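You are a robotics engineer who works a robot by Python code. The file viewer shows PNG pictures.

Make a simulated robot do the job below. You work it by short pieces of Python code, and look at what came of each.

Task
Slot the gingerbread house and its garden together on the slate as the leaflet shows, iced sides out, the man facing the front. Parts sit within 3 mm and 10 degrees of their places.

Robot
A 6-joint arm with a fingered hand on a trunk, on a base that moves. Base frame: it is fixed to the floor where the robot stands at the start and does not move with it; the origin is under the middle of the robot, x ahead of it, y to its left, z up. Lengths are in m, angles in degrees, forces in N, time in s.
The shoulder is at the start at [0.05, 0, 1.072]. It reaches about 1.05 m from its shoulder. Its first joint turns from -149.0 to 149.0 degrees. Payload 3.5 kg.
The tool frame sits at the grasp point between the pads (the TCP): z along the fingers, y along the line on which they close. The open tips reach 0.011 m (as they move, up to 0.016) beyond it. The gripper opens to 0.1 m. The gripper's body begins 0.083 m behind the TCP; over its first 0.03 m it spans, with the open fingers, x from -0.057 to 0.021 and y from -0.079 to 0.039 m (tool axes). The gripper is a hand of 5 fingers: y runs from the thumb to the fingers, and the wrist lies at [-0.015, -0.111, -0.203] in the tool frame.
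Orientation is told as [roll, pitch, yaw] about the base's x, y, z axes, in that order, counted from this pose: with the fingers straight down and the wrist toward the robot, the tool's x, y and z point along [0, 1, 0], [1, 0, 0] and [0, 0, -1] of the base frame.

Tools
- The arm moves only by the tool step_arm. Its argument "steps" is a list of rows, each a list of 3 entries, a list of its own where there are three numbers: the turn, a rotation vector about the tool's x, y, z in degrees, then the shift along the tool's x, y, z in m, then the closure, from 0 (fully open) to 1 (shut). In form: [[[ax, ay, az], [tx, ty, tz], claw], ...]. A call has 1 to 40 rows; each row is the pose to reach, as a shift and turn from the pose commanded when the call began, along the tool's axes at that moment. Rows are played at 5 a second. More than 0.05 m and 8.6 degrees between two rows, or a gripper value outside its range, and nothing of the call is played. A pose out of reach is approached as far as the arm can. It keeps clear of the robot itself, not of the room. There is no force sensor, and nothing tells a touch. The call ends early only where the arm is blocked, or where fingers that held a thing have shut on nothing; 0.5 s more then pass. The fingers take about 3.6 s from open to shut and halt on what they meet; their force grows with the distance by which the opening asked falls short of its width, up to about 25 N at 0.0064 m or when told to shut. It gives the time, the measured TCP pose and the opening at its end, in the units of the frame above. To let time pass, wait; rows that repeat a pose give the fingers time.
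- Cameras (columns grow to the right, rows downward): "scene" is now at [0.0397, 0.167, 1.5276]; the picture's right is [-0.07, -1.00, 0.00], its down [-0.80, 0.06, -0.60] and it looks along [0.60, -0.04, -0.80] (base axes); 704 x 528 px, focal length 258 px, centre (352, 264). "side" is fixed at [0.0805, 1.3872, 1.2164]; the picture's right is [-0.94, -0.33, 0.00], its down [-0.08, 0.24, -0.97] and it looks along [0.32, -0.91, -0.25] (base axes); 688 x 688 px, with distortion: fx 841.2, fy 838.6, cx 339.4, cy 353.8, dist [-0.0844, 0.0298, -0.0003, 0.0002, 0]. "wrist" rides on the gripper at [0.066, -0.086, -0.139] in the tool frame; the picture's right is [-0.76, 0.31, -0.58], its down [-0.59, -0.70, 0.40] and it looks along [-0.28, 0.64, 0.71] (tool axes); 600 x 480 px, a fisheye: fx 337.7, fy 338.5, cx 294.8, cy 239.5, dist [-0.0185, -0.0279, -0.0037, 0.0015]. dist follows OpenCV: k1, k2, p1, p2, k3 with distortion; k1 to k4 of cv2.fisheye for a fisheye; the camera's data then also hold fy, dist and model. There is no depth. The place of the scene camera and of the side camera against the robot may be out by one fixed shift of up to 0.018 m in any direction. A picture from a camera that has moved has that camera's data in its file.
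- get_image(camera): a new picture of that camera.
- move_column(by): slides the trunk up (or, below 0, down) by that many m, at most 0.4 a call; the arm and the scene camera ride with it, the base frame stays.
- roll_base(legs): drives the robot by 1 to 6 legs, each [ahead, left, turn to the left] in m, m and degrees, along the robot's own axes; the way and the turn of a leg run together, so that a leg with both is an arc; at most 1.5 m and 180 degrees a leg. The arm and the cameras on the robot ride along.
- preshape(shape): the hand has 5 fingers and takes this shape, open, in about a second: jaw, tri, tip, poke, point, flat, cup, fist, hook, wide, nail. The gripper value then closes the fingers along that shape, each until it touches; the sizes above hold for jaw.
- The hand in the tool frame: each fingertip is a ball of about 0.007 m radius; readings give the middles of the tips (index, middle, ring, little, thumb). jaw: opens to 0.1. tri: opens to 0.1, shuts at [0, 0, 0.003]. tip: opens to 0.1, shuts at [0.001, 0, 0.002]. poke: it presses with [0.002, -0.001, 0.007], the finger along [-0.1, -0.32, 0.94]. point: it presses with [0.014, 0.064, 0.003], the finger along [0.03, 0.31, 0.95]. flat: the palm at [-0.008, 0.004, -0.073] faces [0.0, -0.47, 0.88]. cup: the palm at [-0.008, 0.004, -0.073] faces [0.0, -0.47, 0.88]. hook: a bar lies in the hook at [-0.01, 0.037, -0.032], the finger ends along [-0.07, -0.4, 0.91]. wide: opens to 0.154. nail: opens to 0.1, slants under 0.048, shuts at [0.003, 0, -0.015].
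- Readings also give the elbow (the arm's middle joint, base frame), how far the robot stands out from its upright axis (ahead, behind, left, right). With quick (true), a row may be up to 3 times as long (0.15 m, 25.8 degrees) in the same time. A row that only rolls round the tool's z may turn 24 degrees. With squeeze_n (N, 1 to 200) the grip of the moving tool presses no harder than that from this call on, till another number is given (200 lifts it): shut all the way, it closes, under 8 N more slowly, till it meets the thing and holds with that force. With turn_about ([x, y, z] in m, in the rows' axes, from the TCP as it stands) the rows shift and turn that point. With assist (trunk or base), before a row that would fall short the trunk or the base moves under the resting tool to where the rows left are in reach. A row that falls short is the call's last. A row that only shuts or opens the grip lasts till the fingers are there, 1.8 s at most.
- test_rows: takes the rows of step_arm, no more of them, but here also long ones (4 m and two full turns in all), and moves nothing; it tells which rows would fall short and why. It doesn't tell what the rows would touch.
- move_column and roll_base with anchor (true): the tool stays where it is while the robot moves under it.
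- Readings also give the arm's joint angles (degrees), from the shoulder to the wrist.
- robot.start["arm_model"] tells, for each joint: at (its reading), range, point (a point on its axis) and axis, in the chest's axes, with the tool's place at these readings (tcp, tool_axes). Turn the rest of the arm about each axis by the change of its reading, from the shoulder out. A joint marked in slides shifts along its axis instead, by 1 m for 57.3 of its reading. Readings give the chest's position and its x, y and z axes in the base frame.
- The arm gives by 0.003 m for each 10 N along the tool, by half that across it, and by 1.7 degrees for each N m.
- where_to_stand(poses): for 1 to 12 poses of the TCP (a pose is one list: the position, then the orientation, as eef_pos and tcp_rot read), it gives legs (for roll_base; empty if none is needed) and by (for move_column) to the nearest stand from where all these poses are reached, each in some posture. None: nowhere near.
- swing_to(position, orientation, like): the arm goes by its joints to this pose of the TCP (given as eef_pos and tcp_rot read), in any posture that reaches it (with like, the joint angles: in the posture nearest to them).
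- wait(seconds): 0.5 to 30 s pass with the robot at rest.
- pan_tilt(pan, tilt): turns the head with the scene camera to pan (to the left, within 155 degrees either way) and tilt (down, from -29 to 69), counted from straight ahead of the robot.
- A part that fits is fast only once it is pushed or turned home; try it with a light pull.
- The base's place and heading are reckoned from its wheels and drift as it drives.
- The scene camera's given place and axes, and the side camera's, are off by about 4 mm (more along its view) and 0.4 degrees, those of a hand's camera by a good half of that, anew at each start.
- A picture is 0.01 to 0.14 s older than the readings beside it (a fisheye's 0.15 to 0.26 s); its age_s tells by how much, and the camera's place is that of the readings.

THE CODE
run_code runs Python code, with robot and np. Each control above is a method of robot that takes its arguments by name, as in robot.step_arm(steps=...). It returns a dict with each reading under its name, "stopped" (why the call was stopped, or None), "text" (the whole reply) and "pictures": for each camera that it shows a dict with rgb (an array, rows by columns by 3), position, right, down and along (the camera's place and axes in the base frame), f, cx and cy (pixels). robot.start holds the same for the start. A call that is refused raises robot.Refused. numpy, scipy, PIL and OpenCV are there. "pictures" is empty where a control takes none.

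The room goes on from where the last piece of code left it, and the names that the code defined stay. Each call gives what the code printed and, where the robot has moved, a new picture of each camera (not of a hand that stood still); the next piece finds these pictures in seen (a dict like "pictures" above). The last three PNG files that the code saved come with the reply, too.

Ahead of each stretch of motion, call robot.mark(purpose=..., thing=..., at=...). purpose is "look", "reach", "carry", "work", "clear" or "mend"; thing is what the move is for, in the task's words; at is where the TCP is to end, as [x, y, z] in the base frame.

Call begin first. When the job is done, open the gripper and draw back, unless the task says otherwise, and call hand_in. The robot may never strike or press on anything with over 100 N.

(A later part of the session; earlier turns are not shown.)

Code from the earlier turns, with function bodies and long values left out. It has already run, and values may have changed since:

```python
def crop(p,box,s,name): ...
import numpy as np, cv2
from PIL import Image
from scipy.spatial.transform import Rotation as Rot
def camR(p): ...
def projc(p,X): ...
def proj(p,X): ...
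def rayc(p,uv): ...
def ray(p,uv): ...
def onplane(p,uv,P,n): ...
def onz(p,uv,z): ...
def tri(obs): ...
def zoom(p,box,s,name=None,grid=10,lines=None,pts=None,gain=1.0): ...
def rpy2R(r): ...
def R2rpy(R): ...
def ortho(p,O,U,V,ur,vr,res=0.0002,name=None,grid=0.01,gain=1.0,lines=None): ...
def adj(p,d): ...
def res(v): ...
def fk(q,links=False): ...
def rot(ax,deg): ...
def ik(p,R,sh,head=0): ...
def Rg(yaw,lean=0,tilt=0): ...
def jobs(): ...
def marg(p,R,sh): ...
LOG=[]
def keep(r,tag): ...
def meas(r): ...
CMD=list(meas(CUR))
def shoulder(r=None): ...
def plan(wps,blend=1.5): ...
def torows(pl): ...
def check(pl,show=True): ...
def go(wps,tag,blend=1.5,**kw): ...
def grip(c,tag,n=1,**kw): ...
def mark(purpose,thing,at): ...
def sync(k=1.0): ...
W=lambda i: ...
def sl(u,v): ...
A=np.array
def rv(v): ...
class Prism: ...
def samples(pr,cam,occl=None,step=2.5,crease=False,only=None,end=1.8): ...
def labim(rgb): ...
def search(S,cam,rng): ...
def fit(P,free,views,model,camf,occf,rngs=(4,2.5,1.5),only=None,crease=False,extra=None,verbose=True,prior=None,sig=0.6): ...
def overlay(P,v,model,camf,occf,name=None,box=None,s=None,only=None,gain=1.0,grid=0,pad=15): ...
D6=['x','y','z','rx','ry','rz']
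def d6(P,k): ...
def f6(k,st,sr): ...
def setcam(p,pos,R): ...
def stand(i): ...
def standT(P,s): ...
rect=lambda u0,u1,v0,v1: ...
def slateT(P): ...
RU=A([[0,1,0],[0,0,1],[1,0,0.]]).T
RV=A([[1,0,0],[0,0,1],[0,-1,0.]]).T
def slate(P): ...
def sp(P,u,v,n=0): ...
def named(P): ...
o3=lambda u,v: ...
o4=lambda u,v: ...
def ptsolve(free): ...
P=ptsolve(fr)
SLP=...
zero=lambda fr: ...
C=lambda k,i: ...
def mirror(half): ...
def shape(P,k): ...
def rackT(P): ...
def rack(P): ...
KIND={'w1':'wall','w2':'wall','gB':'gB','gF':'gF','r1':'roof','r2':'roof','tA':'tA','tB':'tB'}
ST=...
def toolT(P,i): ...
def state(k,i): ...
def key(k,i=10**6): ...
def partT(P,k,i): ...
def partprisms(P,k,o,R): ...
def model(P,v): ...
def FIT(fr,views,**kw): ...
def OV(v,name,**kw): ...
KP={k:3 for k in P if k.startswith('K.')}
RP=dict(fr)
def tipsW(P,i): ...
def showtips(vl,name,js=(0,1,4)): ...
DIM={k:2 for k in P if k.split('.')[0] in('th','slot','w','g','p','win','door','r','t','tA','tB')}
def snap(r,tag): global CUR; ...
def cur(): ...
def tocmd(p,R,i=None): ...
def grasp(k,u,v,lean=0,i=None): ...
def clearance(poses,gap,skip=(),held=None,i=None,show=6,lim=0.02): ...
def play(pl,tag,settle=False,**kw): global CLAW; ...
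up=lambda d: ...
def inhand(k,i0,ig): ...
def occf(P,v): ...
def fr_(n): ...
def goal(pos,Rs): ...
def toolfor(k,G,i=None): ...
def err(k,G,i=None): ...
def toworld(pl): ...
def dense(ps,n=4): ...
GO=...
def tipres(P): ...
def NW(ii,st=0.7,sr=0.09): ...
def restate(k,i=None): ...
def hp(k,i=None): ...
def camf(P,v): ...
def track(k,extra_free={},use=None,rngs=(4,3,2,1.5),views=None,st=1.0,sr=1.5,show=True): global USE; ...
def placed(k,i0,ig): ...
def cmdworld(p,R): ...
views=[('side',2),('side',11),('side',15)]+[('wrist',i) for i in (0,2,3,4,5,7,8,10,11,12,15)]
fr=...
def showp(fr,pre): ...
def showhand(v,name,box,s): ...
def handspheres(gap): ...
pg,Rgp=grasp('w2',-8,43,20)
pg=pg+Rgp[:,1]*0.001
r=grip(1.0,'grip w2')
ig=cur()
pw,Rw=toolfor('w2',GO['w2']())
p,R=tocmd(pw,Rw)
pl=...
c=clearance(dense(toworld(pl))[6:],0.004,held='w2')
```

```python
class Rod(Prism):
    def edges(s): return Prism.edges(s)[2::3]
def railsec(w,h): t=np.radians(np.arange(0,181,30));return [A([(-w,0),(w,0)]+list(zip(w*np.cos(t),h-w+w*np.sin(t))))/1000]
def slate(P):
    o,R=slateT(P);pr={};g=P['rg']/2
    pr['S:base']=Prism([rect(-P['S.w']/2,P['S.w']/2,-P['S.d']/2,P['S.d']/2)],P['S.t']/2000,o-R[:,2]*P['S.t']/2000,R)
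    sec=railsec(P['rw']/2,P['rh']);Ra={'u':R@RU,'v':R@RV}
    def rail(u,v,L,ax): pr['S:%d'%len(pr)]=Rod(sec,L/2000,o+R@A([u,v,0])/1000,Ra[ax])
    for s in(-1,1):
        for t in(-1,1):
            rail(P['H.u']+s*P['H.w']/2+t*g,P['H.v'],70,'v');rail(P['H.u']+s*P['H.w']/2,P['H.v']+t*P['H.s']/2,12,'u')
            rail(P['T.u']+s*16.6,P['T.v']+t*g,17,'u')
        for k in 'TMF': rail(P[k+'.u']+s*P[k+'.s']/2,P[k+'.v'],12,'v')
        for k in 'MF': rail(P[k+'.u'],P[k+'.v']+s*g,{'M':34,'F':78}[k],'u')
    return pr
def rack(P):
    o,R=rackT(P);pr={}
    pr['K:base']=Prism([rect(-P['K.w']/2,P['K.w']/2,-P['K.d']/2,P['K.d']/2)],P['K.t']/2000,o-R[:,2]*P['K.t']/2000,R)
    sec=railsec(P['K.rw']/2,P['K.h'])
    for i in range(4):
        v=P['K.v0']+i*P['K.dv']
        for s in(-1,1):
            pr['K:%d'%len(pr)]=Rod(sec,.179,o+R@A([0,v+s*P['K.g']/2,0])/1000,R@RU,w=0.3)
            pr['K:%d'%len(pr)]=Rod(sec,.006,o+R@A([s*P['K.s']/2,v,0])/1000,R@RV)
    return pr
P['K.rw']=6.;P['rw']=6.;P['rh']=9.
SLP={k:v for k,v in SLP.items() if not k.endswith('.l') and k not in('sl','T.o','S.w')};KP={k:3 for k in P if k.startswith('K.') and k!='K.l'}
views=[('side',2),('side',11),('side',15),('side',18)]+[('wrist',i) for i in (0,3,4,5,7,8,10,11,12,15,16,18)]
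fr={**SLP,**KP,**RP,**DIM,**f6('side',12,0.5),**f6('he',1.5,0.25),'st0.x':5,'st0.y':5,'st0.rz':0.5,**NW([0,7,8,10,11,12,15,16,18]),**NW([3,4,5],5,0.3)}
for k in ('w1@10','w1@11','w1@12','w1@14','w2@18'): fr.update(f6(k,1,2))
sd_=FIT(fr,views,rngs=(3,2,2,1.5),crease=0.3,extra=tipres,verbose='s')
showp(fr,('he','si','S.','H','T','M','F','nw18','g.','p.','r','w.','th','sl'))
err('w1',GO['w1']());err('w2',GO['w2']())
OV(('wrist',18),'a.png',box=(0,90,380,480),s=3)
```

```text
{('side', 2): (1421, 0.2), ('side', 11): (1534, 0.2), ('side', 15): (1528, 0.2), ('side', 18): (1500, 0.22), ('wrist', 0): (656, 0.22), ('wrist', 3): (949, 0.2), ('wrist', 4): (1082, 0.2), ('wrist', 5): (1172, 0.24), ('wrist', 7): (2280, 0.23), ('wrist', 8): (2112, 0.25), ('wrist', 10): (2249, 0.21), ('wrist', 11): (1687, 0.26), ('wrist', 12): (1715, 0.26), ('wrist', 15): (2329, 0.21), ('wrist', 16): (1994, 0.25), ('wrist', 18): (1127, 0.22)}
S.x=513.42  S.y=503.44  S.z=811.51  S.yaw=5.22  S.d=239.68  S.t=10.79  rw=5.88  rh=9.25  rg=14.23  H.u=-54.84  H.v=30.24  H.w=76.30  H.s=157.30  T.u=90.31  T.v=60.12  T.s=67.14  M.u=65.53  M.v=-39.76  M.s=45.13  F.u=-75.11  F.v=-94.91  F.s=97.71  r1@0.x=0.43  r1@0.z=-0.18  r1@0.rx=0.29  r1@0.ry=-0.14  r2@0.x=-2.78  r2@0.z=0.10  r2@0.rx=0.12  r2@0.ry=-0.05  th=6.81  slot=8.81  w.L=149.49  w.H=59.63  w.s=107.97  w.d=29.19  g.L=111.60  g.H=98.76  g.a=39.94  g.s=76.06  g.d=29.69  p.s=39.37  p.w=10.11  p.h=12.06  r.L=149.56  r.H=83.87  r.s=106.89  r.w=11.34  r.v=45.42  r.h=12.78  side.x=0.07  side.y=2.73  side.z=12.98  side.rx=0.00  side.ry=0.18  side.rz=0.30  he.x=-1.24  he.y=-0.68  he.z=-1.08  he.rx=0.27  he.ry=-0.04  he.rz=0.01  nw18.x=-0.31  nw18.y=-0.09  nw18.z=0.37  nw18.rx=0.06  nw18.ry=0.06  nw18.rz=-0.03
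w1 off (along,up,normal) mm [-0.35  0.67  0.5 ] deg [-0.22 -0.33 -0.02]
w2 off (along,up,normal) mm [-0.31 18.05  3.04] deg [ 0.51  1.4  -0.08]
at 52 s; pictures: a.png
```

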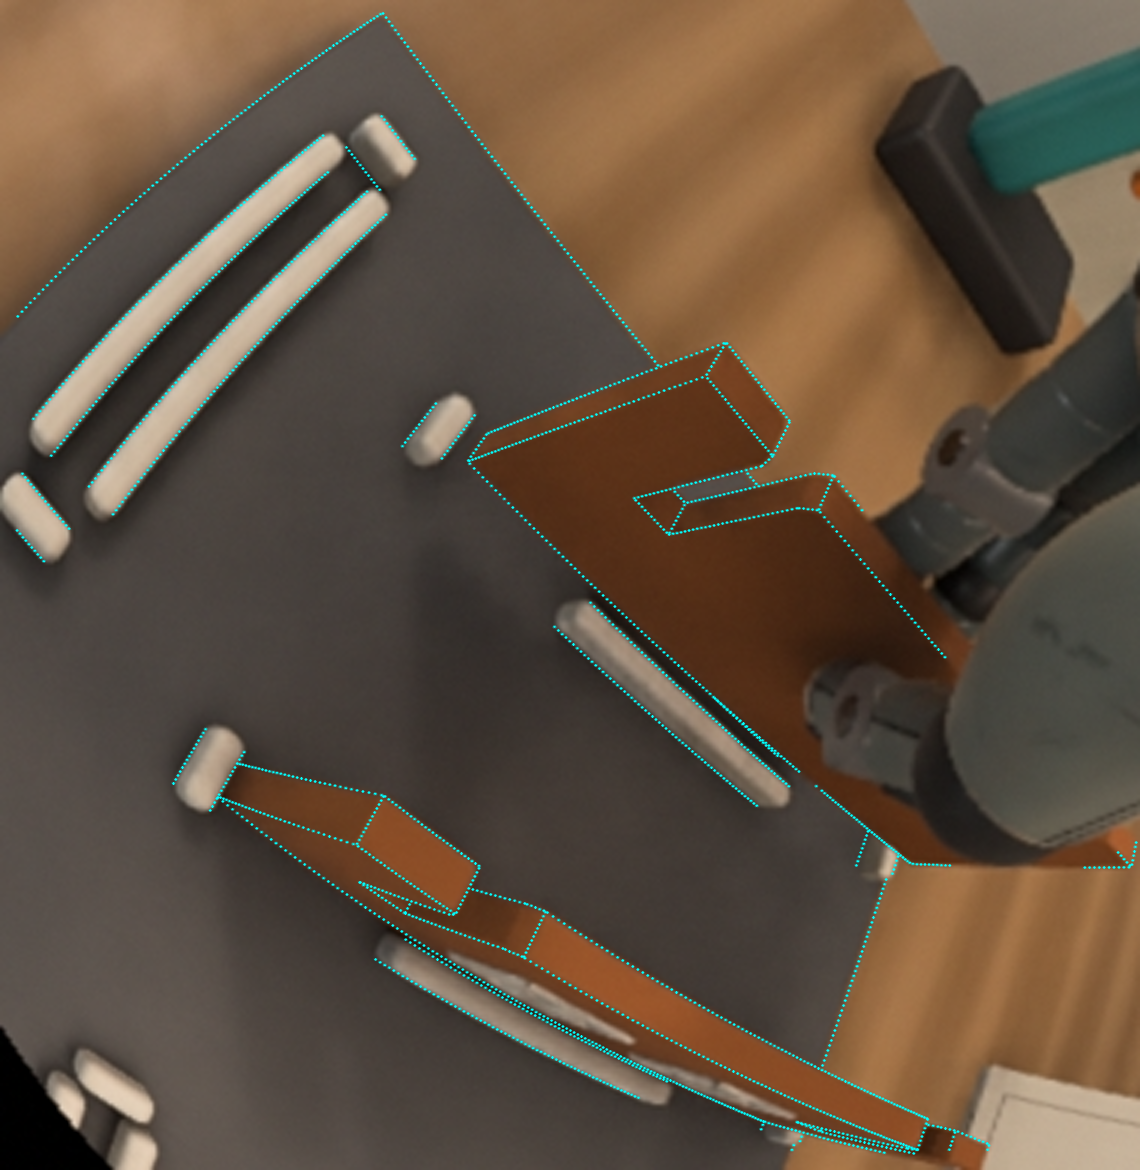

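```python
def approach(k,h,tag,v=0.005,gain=1.0,dirn=(0,0,1),via=None,settle=True,rotgain=1.0,off=(0,0,0)):
    G=GO[k]();G=(G[0]+G[1]@A(off)/1000,G[1]);d=A(dirn,float)
    o,R=partT(P,k,cur());e=G[0]-o;lat=e-d*(e@d)
    G=(G[0]-(1-gain)*lat,Rot.from_rotvec(rotgain*Rot.from_matrix(G[1]@R.T).as_rotvec()).as_matrix()@R)
    p,R=tocmd(*toolfor(k,G))
    w=[(p+d*via,R,0.002)] if via is not None else []
    return go(w+[(p+d*h,R,v)],tag,blend=1.0,settle=settle)
approach('w2',0.0115,'w2 aligned');track('w2',show=False)
```

```text
rows 3 slide 12.3..12.3 j4 38..39 j5 -51..-50 j6 -93..-91
#19 w2 aligned t 53.8 stopped None [0.5257, 0.5983, 0.8655] [-19.8, -1.0, 94.5] gap 0.0026 q [-26.4, 77.3, 0.0, 12.4, 37.5, -50.8, -91.8]
   meas-cmd mm [ 2.  -3.  -0.5] deg [-0.46  0.02  0.09] chest [-0.1763, 0.1752, 1.2128]
{('wrist', 19): (1113, 0.23), ('side', 19): (695, 0.19)}
   sd [0.08 0.08 0.06 0.09 0.06 0.07] nw [-1.53 -1.33 -0.15  0.07  0.02  0.05]
w2 19 TCP in part mm [-10.44  42.67  -0.54] part turn in hand [ -1.22   1.09 -19.93]
w2 off (along,up,normal) mm [-0.23 10.9  -0.53] deg [-0.09  0.21 -0.24]
at 54 s; pictures: scene, wrist, side
```

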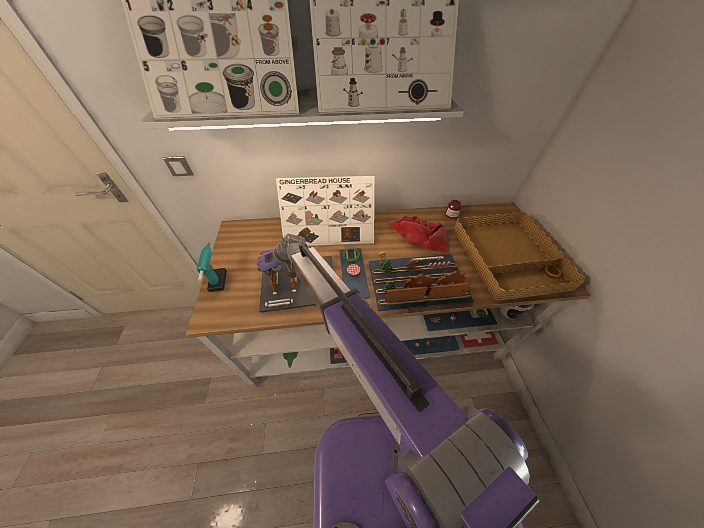

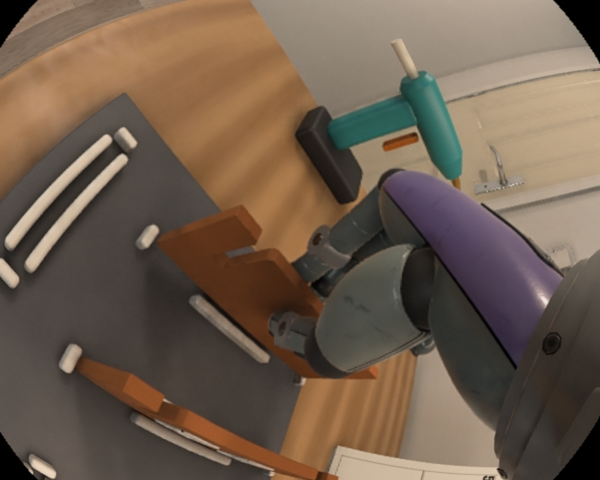

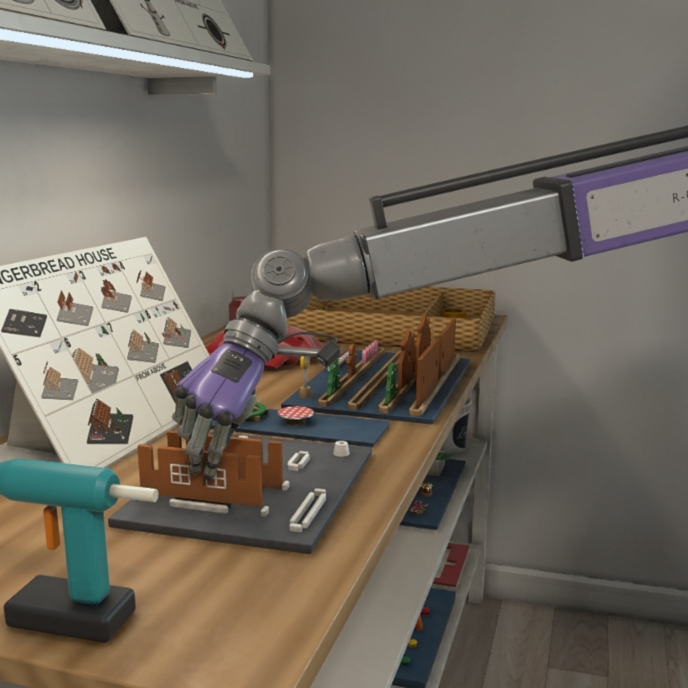

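```python
approach('w2',-0.0003,'w2 in',v=0.003,gain=0.6,via=0.0095);track('w2',show=False)
```

```text
rows 6 slide 12.3..12.4 j4 38..38 j5 -50..-49 j6 -92..-92
#20 w2 in t 55.8 stopped None [0.5247, 0.5992, 0.8544] [-20.3, -1.7, 94.0] gap 0.0018 q [-26.5, 76.3, 0.0, 12.4, 38.3, -49.1, -92.6]
   meas-cmd mm [ 1.  -1.8 -0.3] deg [ 0.17 -0.19 -0.21] chest [-0.1765, 0.175, 1.2128]
{('wrist', 20): (1070, 0.22), ('side', 20): (656, 0.19)}
   sd [0.09 0.09 0.08 0.1  0.06 0.08] nw [-0.32 -0.84 -0.05  0.08  0.14  0.01]
w2 20 TCP in part mm [-10.25  42.61  -0.71] part turn in hand [ -1.14   1.79 -20.2 ]
w2 off (along,up,normal) mm [-0.69  0.87 -0.54] deg [0.3  0.39 0.07]
at 56 s; pictures: scene, wrist, side
```

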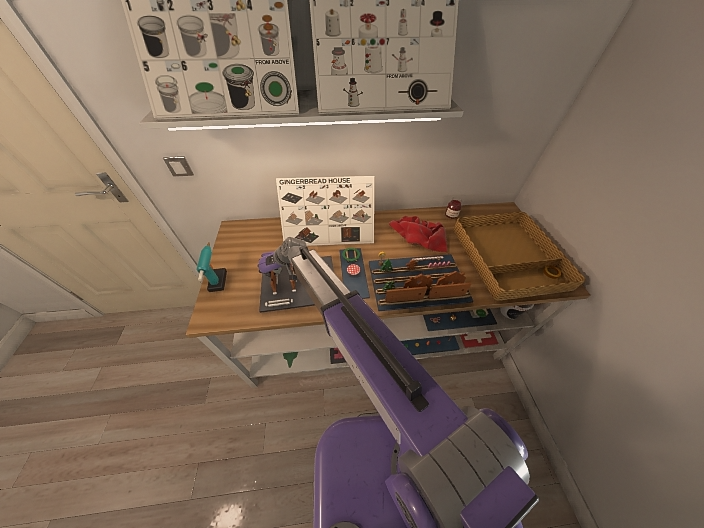

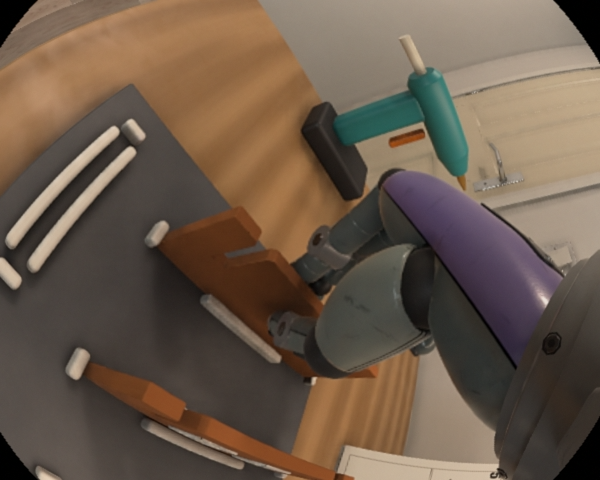

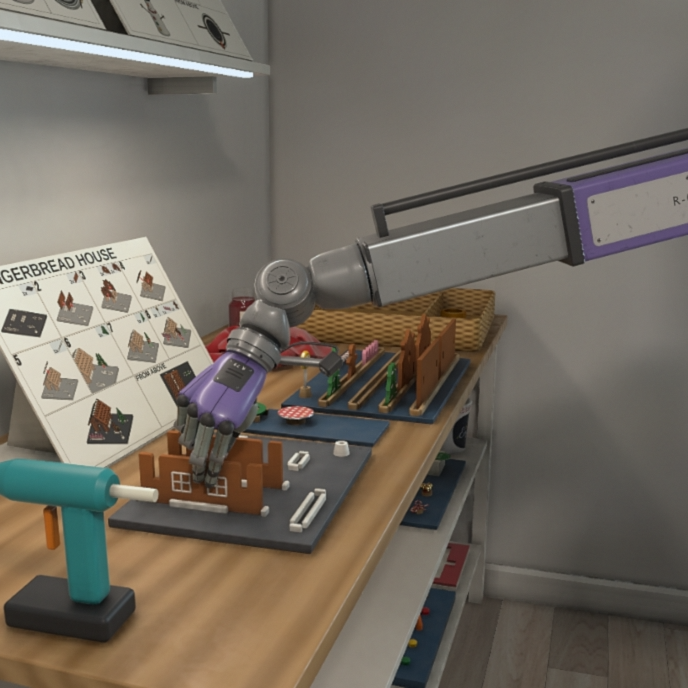

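```python
mark('clear','second side wall',CMD[0]+up(.06))
ig=cur();grip(0.8,'release w2');placed('w2',cur(),ig)
track('w2',show=False)
o,R=partT(P,'w2',cur());assert np.linalg.norm(o-GO['w2']()[0])<0.002 and R[2,1]>0.998
pg,Rgp=grasp('gB',0,75);print(pg);clearance([(pg,Rgp)],0.023)
p,R=cmdworld(pg,Rgp)
mark('reach','back gable',pg)
pl=plan([(CMD[0]+up(.03),None,0.015),(CMD[0]+up(.06),None,0.03),([0.47,0.2,0.945],Rg(20),0.045),(p+up(.065),R,0.045),(p+up(.04),R,0.02)])
c=clearance(dense(toworld(pl)),0.023);assert min(v[0] for v in c.values())>0.003
play(pl,'over gB',settle=True)
FIT(NW([cur()],2,0.1),[('wrist',cur())],rngs=(5,3,2),crease=0.3)
o,R=rackT(P);O=o+R[:,1]*(P['K.v0']+3*P['K.dv']-3.4)/1000
ims=[ortho(C('wrist',i),O,R[:,0],[0,0,1],(-0.06,0.01),(-0.002,0.08),0.00015,gain=1.4) for i in(15,16,cur())]
Image.fromarray(np.hstack(ims)).save('a.png')
ims=[ortho(C('wrist',i),O,R[:,0],[0,0,1],(0.04,0.16),(-0.002,0.05),0.00012,gain=1.4) for i in(15,10)]
Image.fromarray(np.vstack(ims)).save('b.png')
```

```text
rows 1 slide 12.4..12.4 j4 38..38 j5 -49..-49 j6 -92..-92
#21 release w2 t 57.6 stopped None [0.5246, 0.6, 0.8526] [-20.2, -1.4, 94.2] gap 0.0184 q [-26.4, 76.2, 0.0, 12.4, 38.3, -49.1, -92.7]
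   meas-cmd mm [ 0.9 -1.  -2.1] deg [-0.14 -0.11 -0.01] chest [-0.1764, 0.1751, 1.2128]
   tips [[0.0077, 0.017, 0.0034], [-0.0093, 0.0172, 0.0039], [-0.0233, -0.017, -0.0416], [-0.0334, -0.0163, -0.0497], [-0.0001, -0.0186, 0.0032]]
{('wrist', 21): (1009, 0.22), ('side', 21): (653, 0.2)}
   sd [0.1  0.12 0.14 0.12 0.15 0.1 ] nw [-0.11 -0.24 -0.    0.11  0.06  0.02]
w2 21 TCP in part mm [-10.64  41.38  -0.64] part turn in hand [ -1.05   1.78 -20.14]
w2 off (along,up,normal) mm [-0.68  0.89 -0.62] deg [0.36 0.44 0.08]
[0.4452 0.0242 0.8849]
clearance mm: ['thumb-gB 7.6 @0', 'finger-gB 7.8 @0', 'thumb-r1 10.0 @0']
clearance mm: ['thumb-w2 6.8 @4', 'finger-w2 8.6 @0', 'thumb-gB 12.1 @76', 'finger-gB 12.3 @76']
rows 20 slide 0.6..12.3 j4 18..38 j5 -52..-47 j6 -92..-30
#22 over gB t 63.1 stopped None [0.446, 0.0229, 0.9249] [-0.2, -0.2, 2.5] gap 0.0184 q [20.4, 80.3, 0.0, 1.1, 18.4, -46.8, -31.4]
   meas-cmd mm [ 1.6 -1.3  0.3] deg [-0.19 -0.14  0.04] chest [-0.1777, 0.1743, 1.2124]
{('wrist', 22): (2633, 0.26)}
nw22.x=-0.24(0.07)  nw22.y=1.15(0.11)  nw22.z=-0.69(0.08)  nw22.rx=0.07(0.02)  nw22.ry=-0.19(0.02)  nw22.rz=-0.03(0.01)
at 63 s; pictures: scene, wrist, side, a.png, b.png
```

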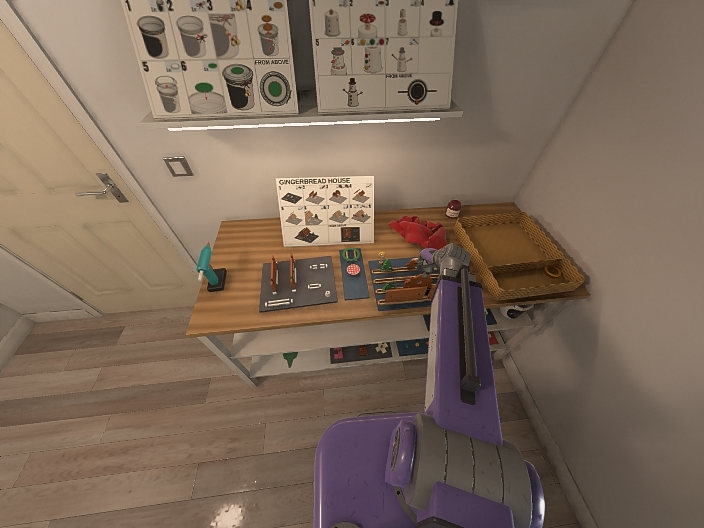

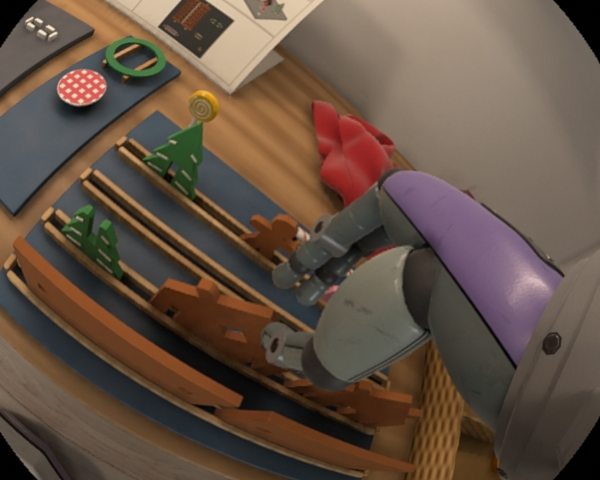

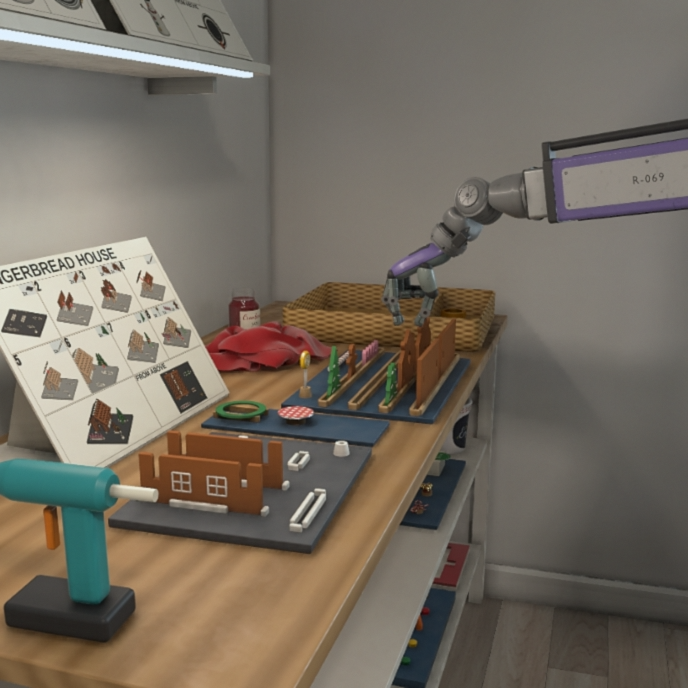

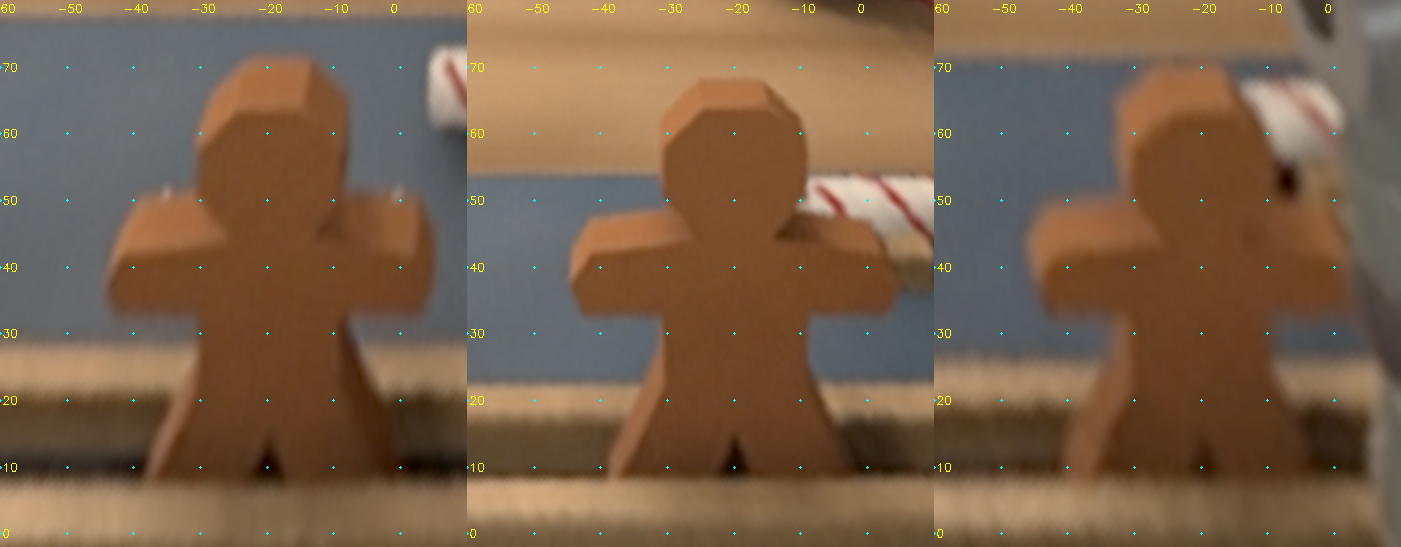

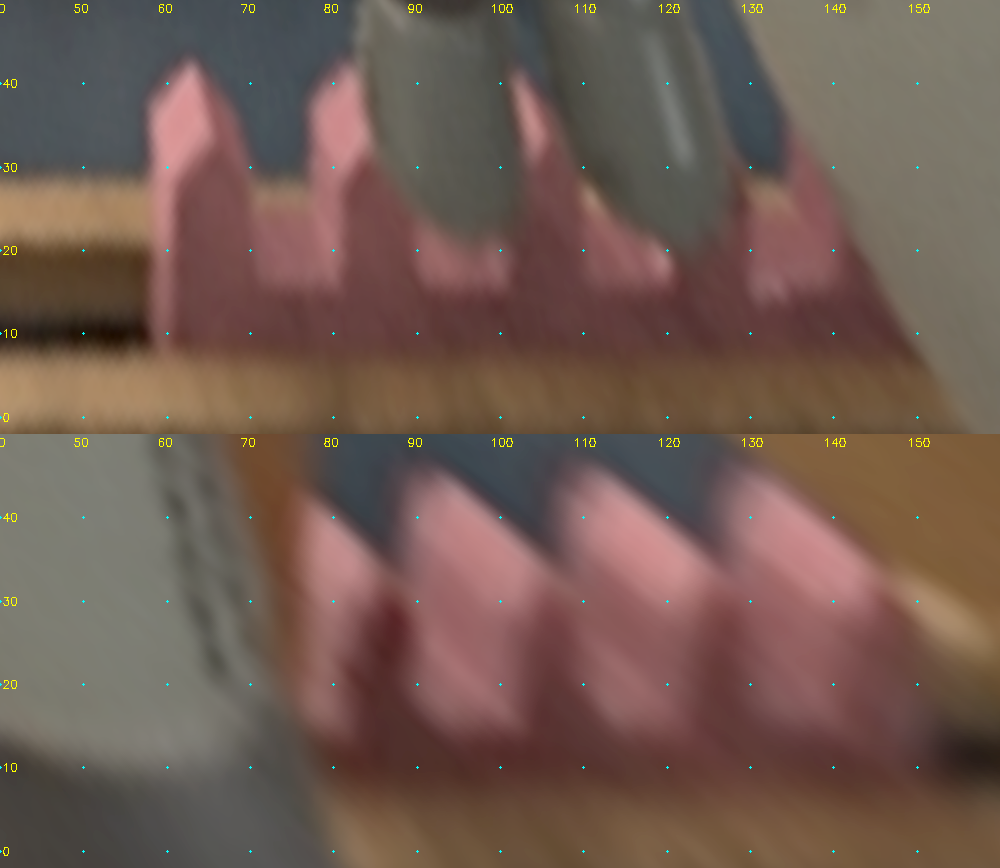

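```python
circ=lambda r,n=24,c=(0,0):A([(c[0]+r*np.cos(t),c[1]+r*np.sin(t)) for t in np.arange(n)*2*np.pi/n])/1000
def partprisms(P,k,o,R):
    if k=='man': return {k:Prism([mirror([(0,15),(4.5,0),(P['m.f'],0),(P['m.f'],4),(11,23),(11,33),(21.5,33),(24,37.5),(21.5,42),(6.5,44.5),(10.7,51),(10.5,58),(5,63.5)])],P['th']/2000,o,R)}
    if k=='fence':
        h=[(45,0)];a,b,c=P['f.a'],P['f.b'],P['f.c'];w=P['f.w']/2;pt=(45-w)/2
        for x in(2*pt,pt): h+=([] if x>30 else [(x+w,a)])+[(x+w,b),(x,c),(x-w,b),(x-w,a)]
        return {k:Prism([mirror(h+[(w,a),(w,b),(0,c)])],P['th']/2000,o,R)}
    if k=='lol': return {'lol:d':Prism([circ(P['l.r'],24,(0,P['l.h']))],P['l.t']/2000,o,R,smooth=True),'lol:s':Rod([circ(P['l.s'],12)],(P['l.h']-P['l.r'])/2000,o+R[:,1]*(P['l.h']-P['l.r'])/2000,R@RV)}
    if k=='cane': return {k:Prism([circ(P['c.r'],20)],P['c.L']/2000,o,R@RU,smooth=True)}
    return {k:Prism(shape(P,KIND[k]),P['th']/2000,o,R)}
def inrack(X): o,R=rackT(P);return R.T@(X-o)*1000
e1=tri([(C('wrist',5),(410,396.5)),(C('wrist',15),(202.5,176))]);print(inrack(e1[0]),e1[1])
print(inrack(onz(C('wrist',5),(457.5,420),e1[0][2])))
l1=tri([(C('wrist',7),(233,181.5)),(C('side',2),(304.8,359)),(C('wrist',15),(96,35.5))]);print(inrack(l1[0]),l1[1])
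l2=tri([(C('wrist',7),(209,210)),(C('side',2),(304.8,386.8))]);print(inrack(l2[0]),l2[1])
ce=(inrack(e1[0])+inrack(onz(C('wrist',5),(457.5,420),e1[0][2])))/2;lo=inrack(l1[0])
KIND.update({'man':'man','fence':'fence','lol':'lol','cane':'cane'})
row=lambda v:(v-P['K.v0'])/P['K.dv']
ST.update({'man':[(0,'rack',(-20,3))],'fence':[(0,'rack',(105.5,3))],'lol':[(0,'rack',(lo[0],row(lo[1])))],'cane':[(0,'rack',(ce[0],row(ce[1])))]})
P.update({'m.f':18.5,'f.a':15,'f.b':27,'f.c':32,'f.w':10,'l.r':14,'l.h':lo[2],'l.t':7.5,'l.s':2.3,'c.r':5.5,'c.L':140,'cane@0.y':ce[2]})
vs=[('wrist',i) for i in(4,5,7,8,10,15,16,22)]+[('side',22)]
fr={k:3 for k in P if k[:2] in('f.','l.','c.')};fr.update({'man@0.x':2,'man@0.z':.5,'man@0.y':1,'fence@0.x':2,'fence@0.z':.5,'lol@0.x':2,'lol@0.z':2,'lol@0.ry':5,'lol@0.rx':1,'lol@0.rz':1,'cane@0.x':3,'cane@0.y':3,'cane@0.z':3})
FIT(fr,vs,only=['man','fence','lol','cane'],rngs=(3,2,1.5))
Image.fromarray(np.vstack([OV(('wrist',15),None,box=(60,10,340,320),s=3,only=['man','fence','lol','cane']),OV(('wrist',5),None,box=(365,385,485,460),s=7,only=['man','fence','lol','cane'])])).save('a.png')
def pick(k,u,v,lean,claw,thing,dn=0.0008,via=None):
    pg,Rgp=grasp(k,u,v,lean);pg=pg+Rgp[:,1]*dn;p,R=tocmd(pg,Rgp);mark('reach',thing,pg)
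    pl=plan([(p+(up(.02) if via is None else A(via)),R,0.02,claw),(p,R,0.012)]);c=clearance(dense(toworld(pl)),0.021);assert min(v[0] for v in c.values())>0.002
    play(pl,'at '+k);FIT(NW([cur()],2,0.1),[('wrist',cur())],rngs=(5,3,2),crease=0.3,verbose='s');hp(k)
def close(k,**kw):
    r=grip(1.0,'grip '+k,**kw);ig=cur()
    FIT({**NW([ig],2,0.1)},[('wrist',ig)],rngs=(5,3,2),crease=0.3,verbose='s',only=[q for q in list(KIND)+['K','S'] if q!=k]);inhand(k,ig,ig)
    FIT(f6(key(k),0.7,1),[('wrist',ig)],only=[k],rngs=(5,3,2),crease=0.5);hp(k)
pick('gB',0,74,0,None,'back gable');close('gB')
```

```text
[  4.2541 100.5067  11.179 ] [-0.3163  0.3162  0.2235 -0.1973]
[134.7346 102.7795  11.179 ]
[-139.6679  100.7013   62.8524] [ 0.3991  0.1116 -0.2722  0.3723 -0.3995 -0.1901]
[-140.2944  100.2615   15.7239] [ 0.0239 -0.0388  0.0676  0.0534]
{('wrist', 4): (117, 0.24), ('wrist', 5): (122, 0.2), ('wrist', 7): (95, 0.21), ('wrist', 8): (95, 0.19), ('wrist', 10): (77, 0.24), ('wrist', 15): (273, 0.22), ('wrist', 16): (219, 0.31), ('wrist', 22): (99, 0.23), ('side', 22): (94, 0.27)}
f.a=16.57(0.48)  f.b=27.96(0.59)  f.c=33.94(0.28)  f.w=9.59(0.21)  l.r=14.83(0.07)  l.h=62.43(0.10)  l.t=5.14(0.24)  l.s=2.38(0.06)  c.r=5.03(0.04)  c.L=138.65(0.85)  man@0.x=0.17(0.05)  man@0.z=0.36(0.11)  man@0.y=0.27(0.12)  fence@0.x=-0.03(0.14)  fence@0.z=-0.13(0.15)  lol@0.x=0.18(0.13)  lol@0.z=-0.28(0.25)  lol@0.ry=-1.08(0.52)  lol@0.rx=0.59(0.27)  lol@0.rz=0.29(0.14)  cane@0.x=0.08(0.44)  cane@0.y=9.56(0.15)  cane@0.z=-0.85(0.15)
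clearance mm: ['thumb-gB 5.8 @8', 'finger-gB 7.5 @5', 'thumb-r1 11.2 @16']
rows 5 slide 1.1..1.6 j4 19..20 j5 -46..-43 j6 -33..-31
#23 at gB t 64.5 stopped None [0.4462, 0.0247, 0.8847] [0.4, -0.2, 2.6] gap 0.0184 q [20.5, 75.7, 0.0, 1.7, 20.6, -42.7, -33.8]
   meas-cmd mm [ 1.  -0.3  1.7] deg [ 0.11 -0.32  0.14] chest [-0.1777, 0.1743, 1.2124]
{('wrist', 23): (2800, 0.27)}
gB 23 TCP in part mm [ 0.79 74.94 -1.08] part turn in hand [-0.22  0.02  0.3 ]
rows 1 slide 1.6..1.6 j4 20..20 j5 -43..-43 j6 -33..-33
#24 grip gB t 66.5 stopped None [0.4463, 0.0246, 0.8844] [0.4, -0.2, 2.6] gap 0.0086 q [20.5, 75.7, 0.0, 1.7, 20.6, -42.7, -33.9]
   meas-cmd mm [ 1.1 -0.4  1.4] deg [ 0.11 -0.32  0.14] chest [-0.1776, 0.1743, 1.2124]
   tips [[0.0077, 0.0098, 0.0035], [-0.0074, 0.0102, 0.0036], [-0.0225, -0.0181, -0.0473], [-0.0322, -0.0165, -0.0564], [0.0, -0.0077, 0.0013]]
{('wrist', 24): (2632, 0.26)}
{('wrist', 24): (161, 0.32)}
gB@24.x=-0.57(0.12)  gB@24.y=0.45(0.47)  gB@24.z=0.13(0.31)  gB@24.rx=-1.57(0.24)  gB@24.ry=-0.50(0.23)  gB@24.rz=-0.24(0.13)
gB 24 TCP in part mm [ 0.69 73.39  1.37] part turn in hand [-1.77 -0.55  0.04]
at 66 s; pictures: scene, wrist, side, a.png
```

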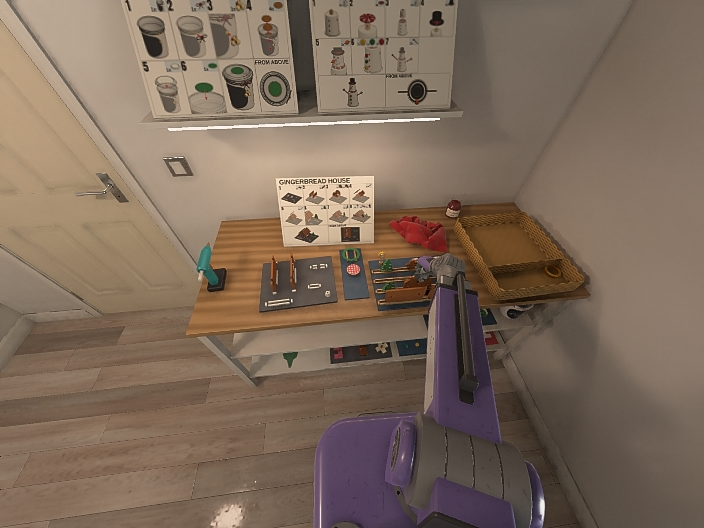

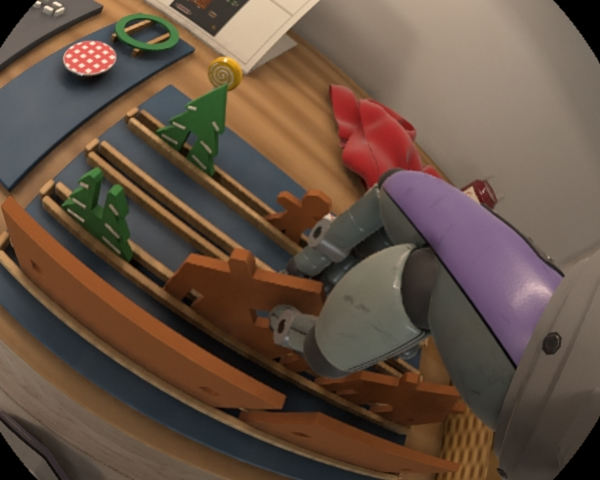

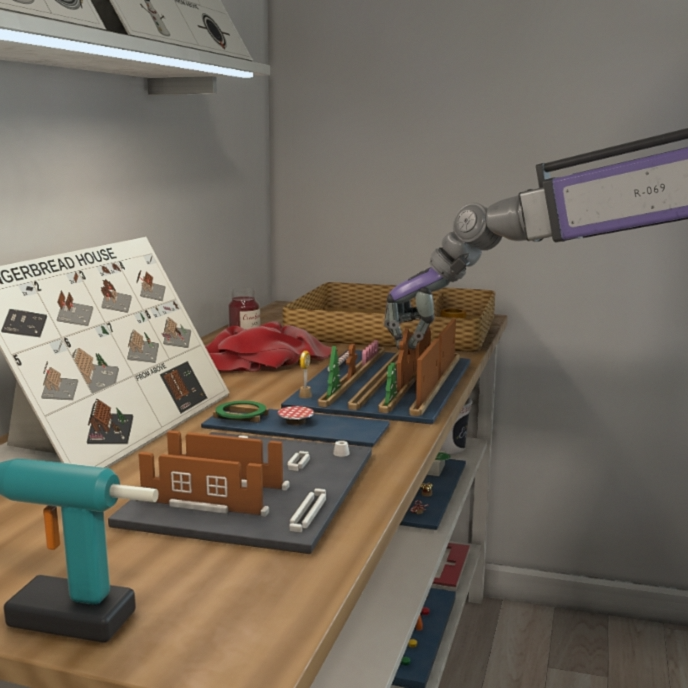

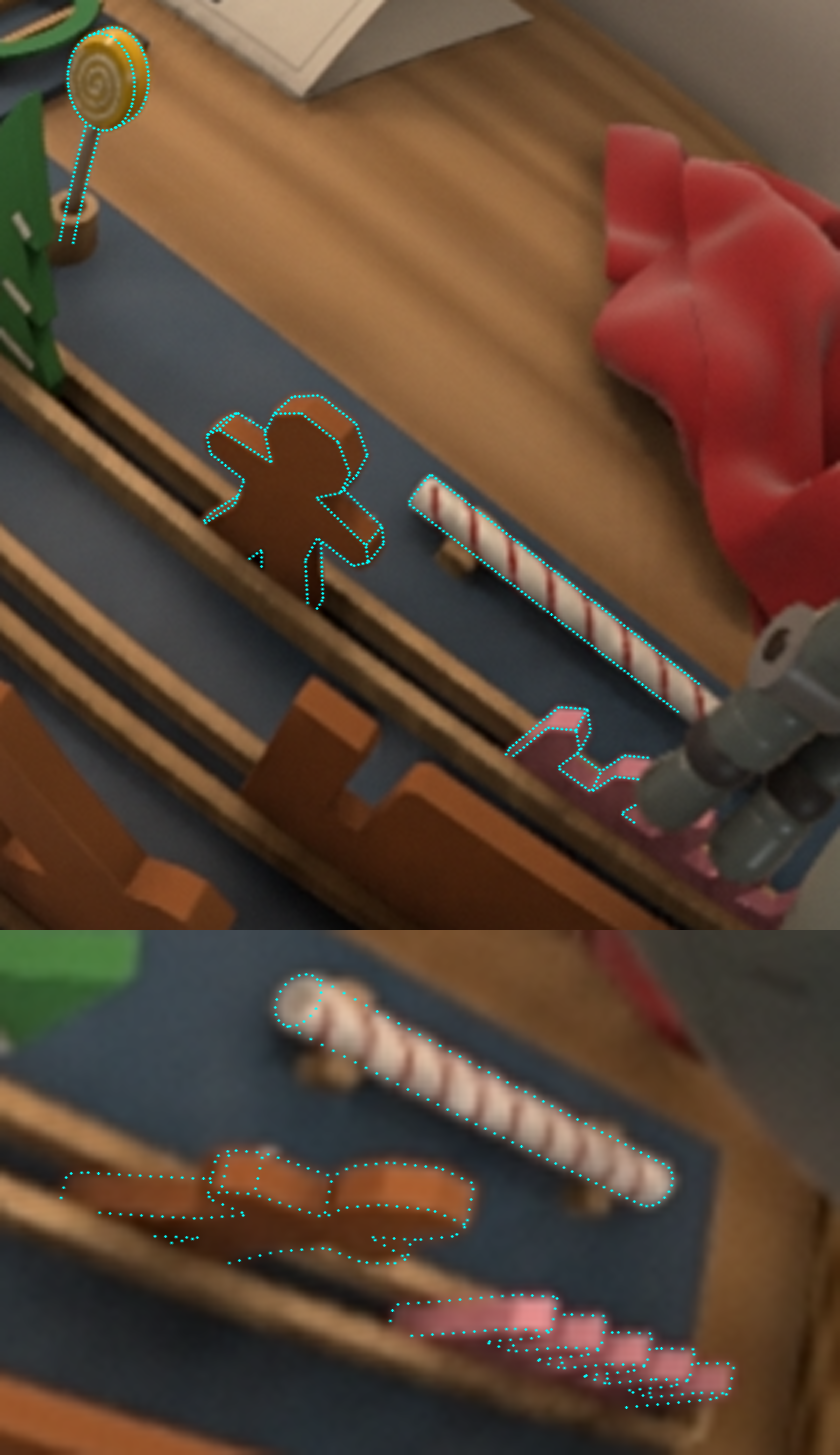

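```python
def slotpt(k,sgn,v):   # sgn +1: rear slot
    o,R=partT(P,k,cur());s=np.sign(R[:,0]@slateT(P)[1][:,1])*sgn;return o+R@A([s*P['w.s']/2,v,0])/1000
def gablegoal(sgn,v=50):
    a,b=slotpt('w2',sgn,v),slotpt('w1',sgn,v);u=(b-a)*sgn;u[2]=0;u/=np.linalg.norm(u);o=(a+b)/2;o[2]=P['S.z']/1000+0.0005
    return o,A([u,[0,0,1],np.cross(u,[0,0,1])]).T
GO['gB']=lambda:gablegoal(1);GO['gF']=lambda:gablegoal(-1)
def inslate(X): o,R=slateT(P);return (A(X)-o)@R*1000
print([inslate(slotpt(k,s,58)) for s in(1,-1) for k in('w2','w1')])
pw,Rw=toolfor('gB',GO['gB']());p,R=tocmd(pw,Rw);p=p+A([-.001,.002,0])
mark('carry','back gable',pw)
pl=plan([(CMD[0]+up(.015),None,0.007),(CMD[0]+A([0.005,0,.04]),None,0.02),(CMD[0]+A([0.04,0.01,.085]),None,0.035),(A([0.50,0.24,0.985]),R,0.045),(p+A([0,0,.092]),R,0.04),(p+up(.07),R,0.012)])
c=clearance(dense(toworld(pl))[8:],0.004,held='gB');assert min(v[0] for k,v in c.items() if k!=('part','K'))>0.005
play(pl,'over rear slots',settle=True)
WF=lambda *ks:{key(k)+'.'+a:s for k in ks for a,s in zip(D6,(.4,.3,.4,.4,.3,.2))}
track('gB',WF('w1','w2'),rngs=(6,5,4,3,2,1.5),sr=2.5)
```

```text
[array([-93.6619,  83.4694,  58.9627]), array([-16.6459,  84.5562,  58.684 ]), array([-92.8293, -24.4965,  58.8143]), array([-17.2652, -23.4112,  58.6459])]
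clearance mm: ['part-K 8.0 @0', 'part-w2 10.1 @76', 'part-w1 10.3 @76']
rows 22 slide 1.4..13.1 j4 -19..20 j5 -53..-43 j6 -33..32
#25 over rear slots t 72.5 stopped None [0.5918, 0.5661, 0.9535] [0.2, -1.3, 6.4] gap 0.0076 q [-30.8, 85.3, 0.0, 13.1, -19.2, -51.1, 32.1]
   meas-cmd mm [ 2.6 -2.3 -1.2] deg [ 0.11  0.09 -0.11] chest [-0.1762, 0.1763, 1.2134]
{('wrist', 25): (900, 0.2), ('side', 25): (884, 0.19)}
   sd [0.09 0.2  0.1  0.09 0.09 0.1 ] nw [-1.42 -0.14  0.89 -0.12  0.1  -0.05]
gB 25 TCP in part mm [ 0.41 73.08  0.94] part turn in hand [-3.22 -4.84  0.96]
gB off (along,up,normal) mm [-0.3  68.38  2.96] deg [-1.91 -4.59  0.9 ]
at 73 s; pictures: scene, wrist, side, a.png, b.png
```

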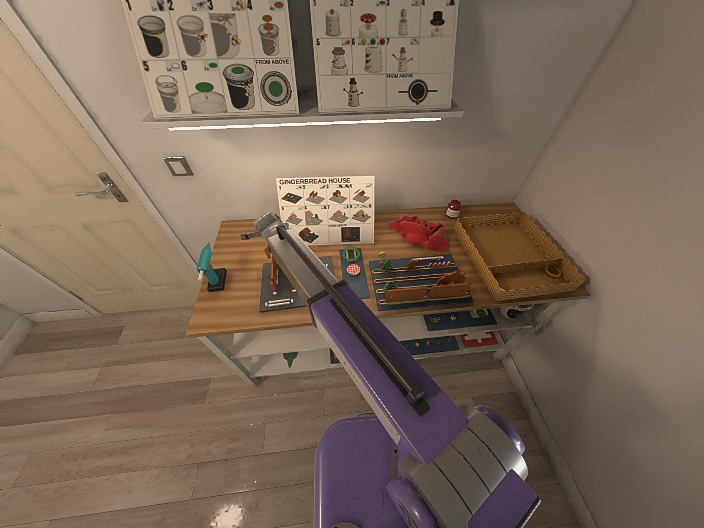

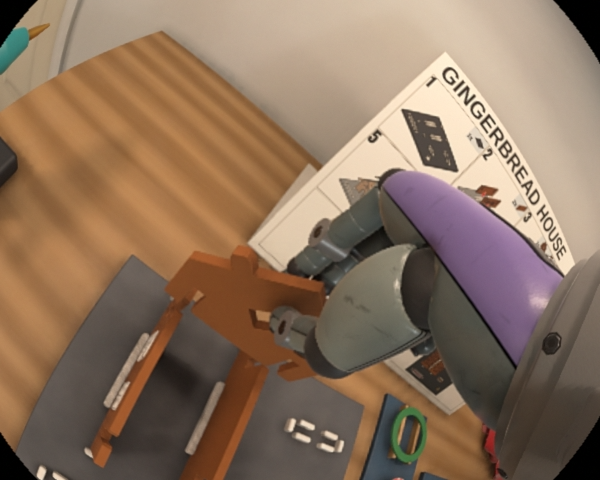

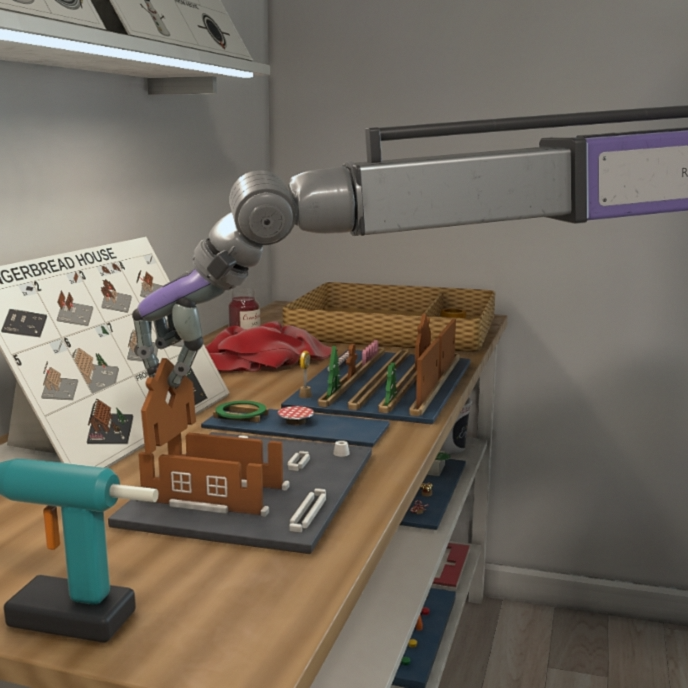

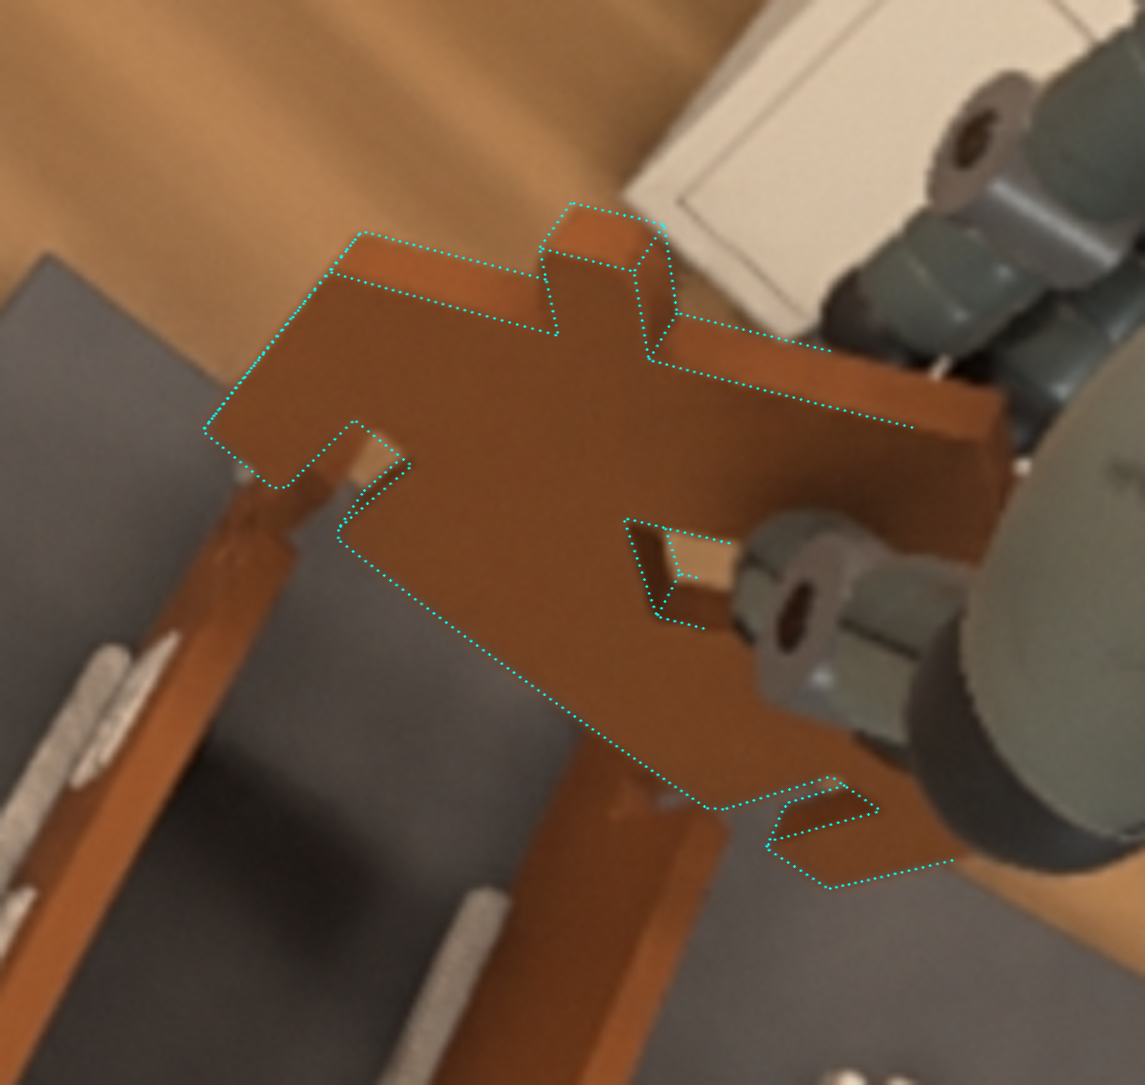

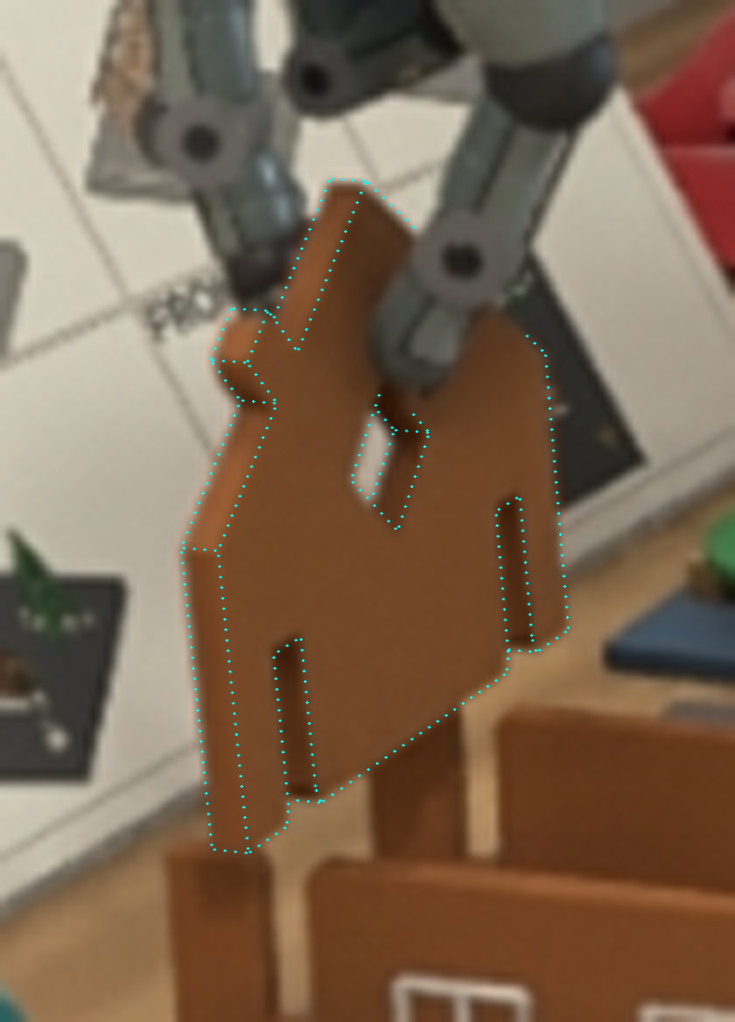

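```python
approach('gB',0.0625,'gB aligned');track('gB',WF('w1','w2'),show=False)
print([inslate(slotpt(k,s,58)) for s in(1,-1) for k in('w2','w1')])
```

```text
rows 3 slide 12.5..12.8 j4 -19..-16 j5 -50..-47 j6 27..31
#26 gB aligned t 74.0 stopped None [0.5912, 0.5651, 0.9471] [0.7, -3.1, 11.1] gap 0.0076 q [-29.9, 84.4, 0.0, 12.5, -16.0, -46.7, 26.4]
   meas-cmd mm [ 1.3 -1.9 -1.7] deg [-0.23  0.18  0.02] chest [-0.1762, 0.1762, 1.2134]
{('wrist', 26): (950, 0.21), ('side', 26): (884, 0.19)}
   sd [0.08 0.2  0.1  0.09 0.09 0.11] nw [-0.9  -0.02 -0.22 -0.09  0.04 -0.09]
gB 26 TCP in part mm [ 0.39 73.01  0.87] part turn in hand [-3.21 -4.75  0.99]
gB off (along,up,normal) mm [ 0.46 62.42  0.92] deg [-0.12  0.18  0.26]
[array([-93.9004,  83.3463,  58.9048]), array([-17.0835,  84.541 ,  58.3939]), array([-93.0608, -24.6196,  58.7902]), array([-17.52  , -23.427 ,  58.6029])]
at 74 s; pictures: scene, wrist, side
```

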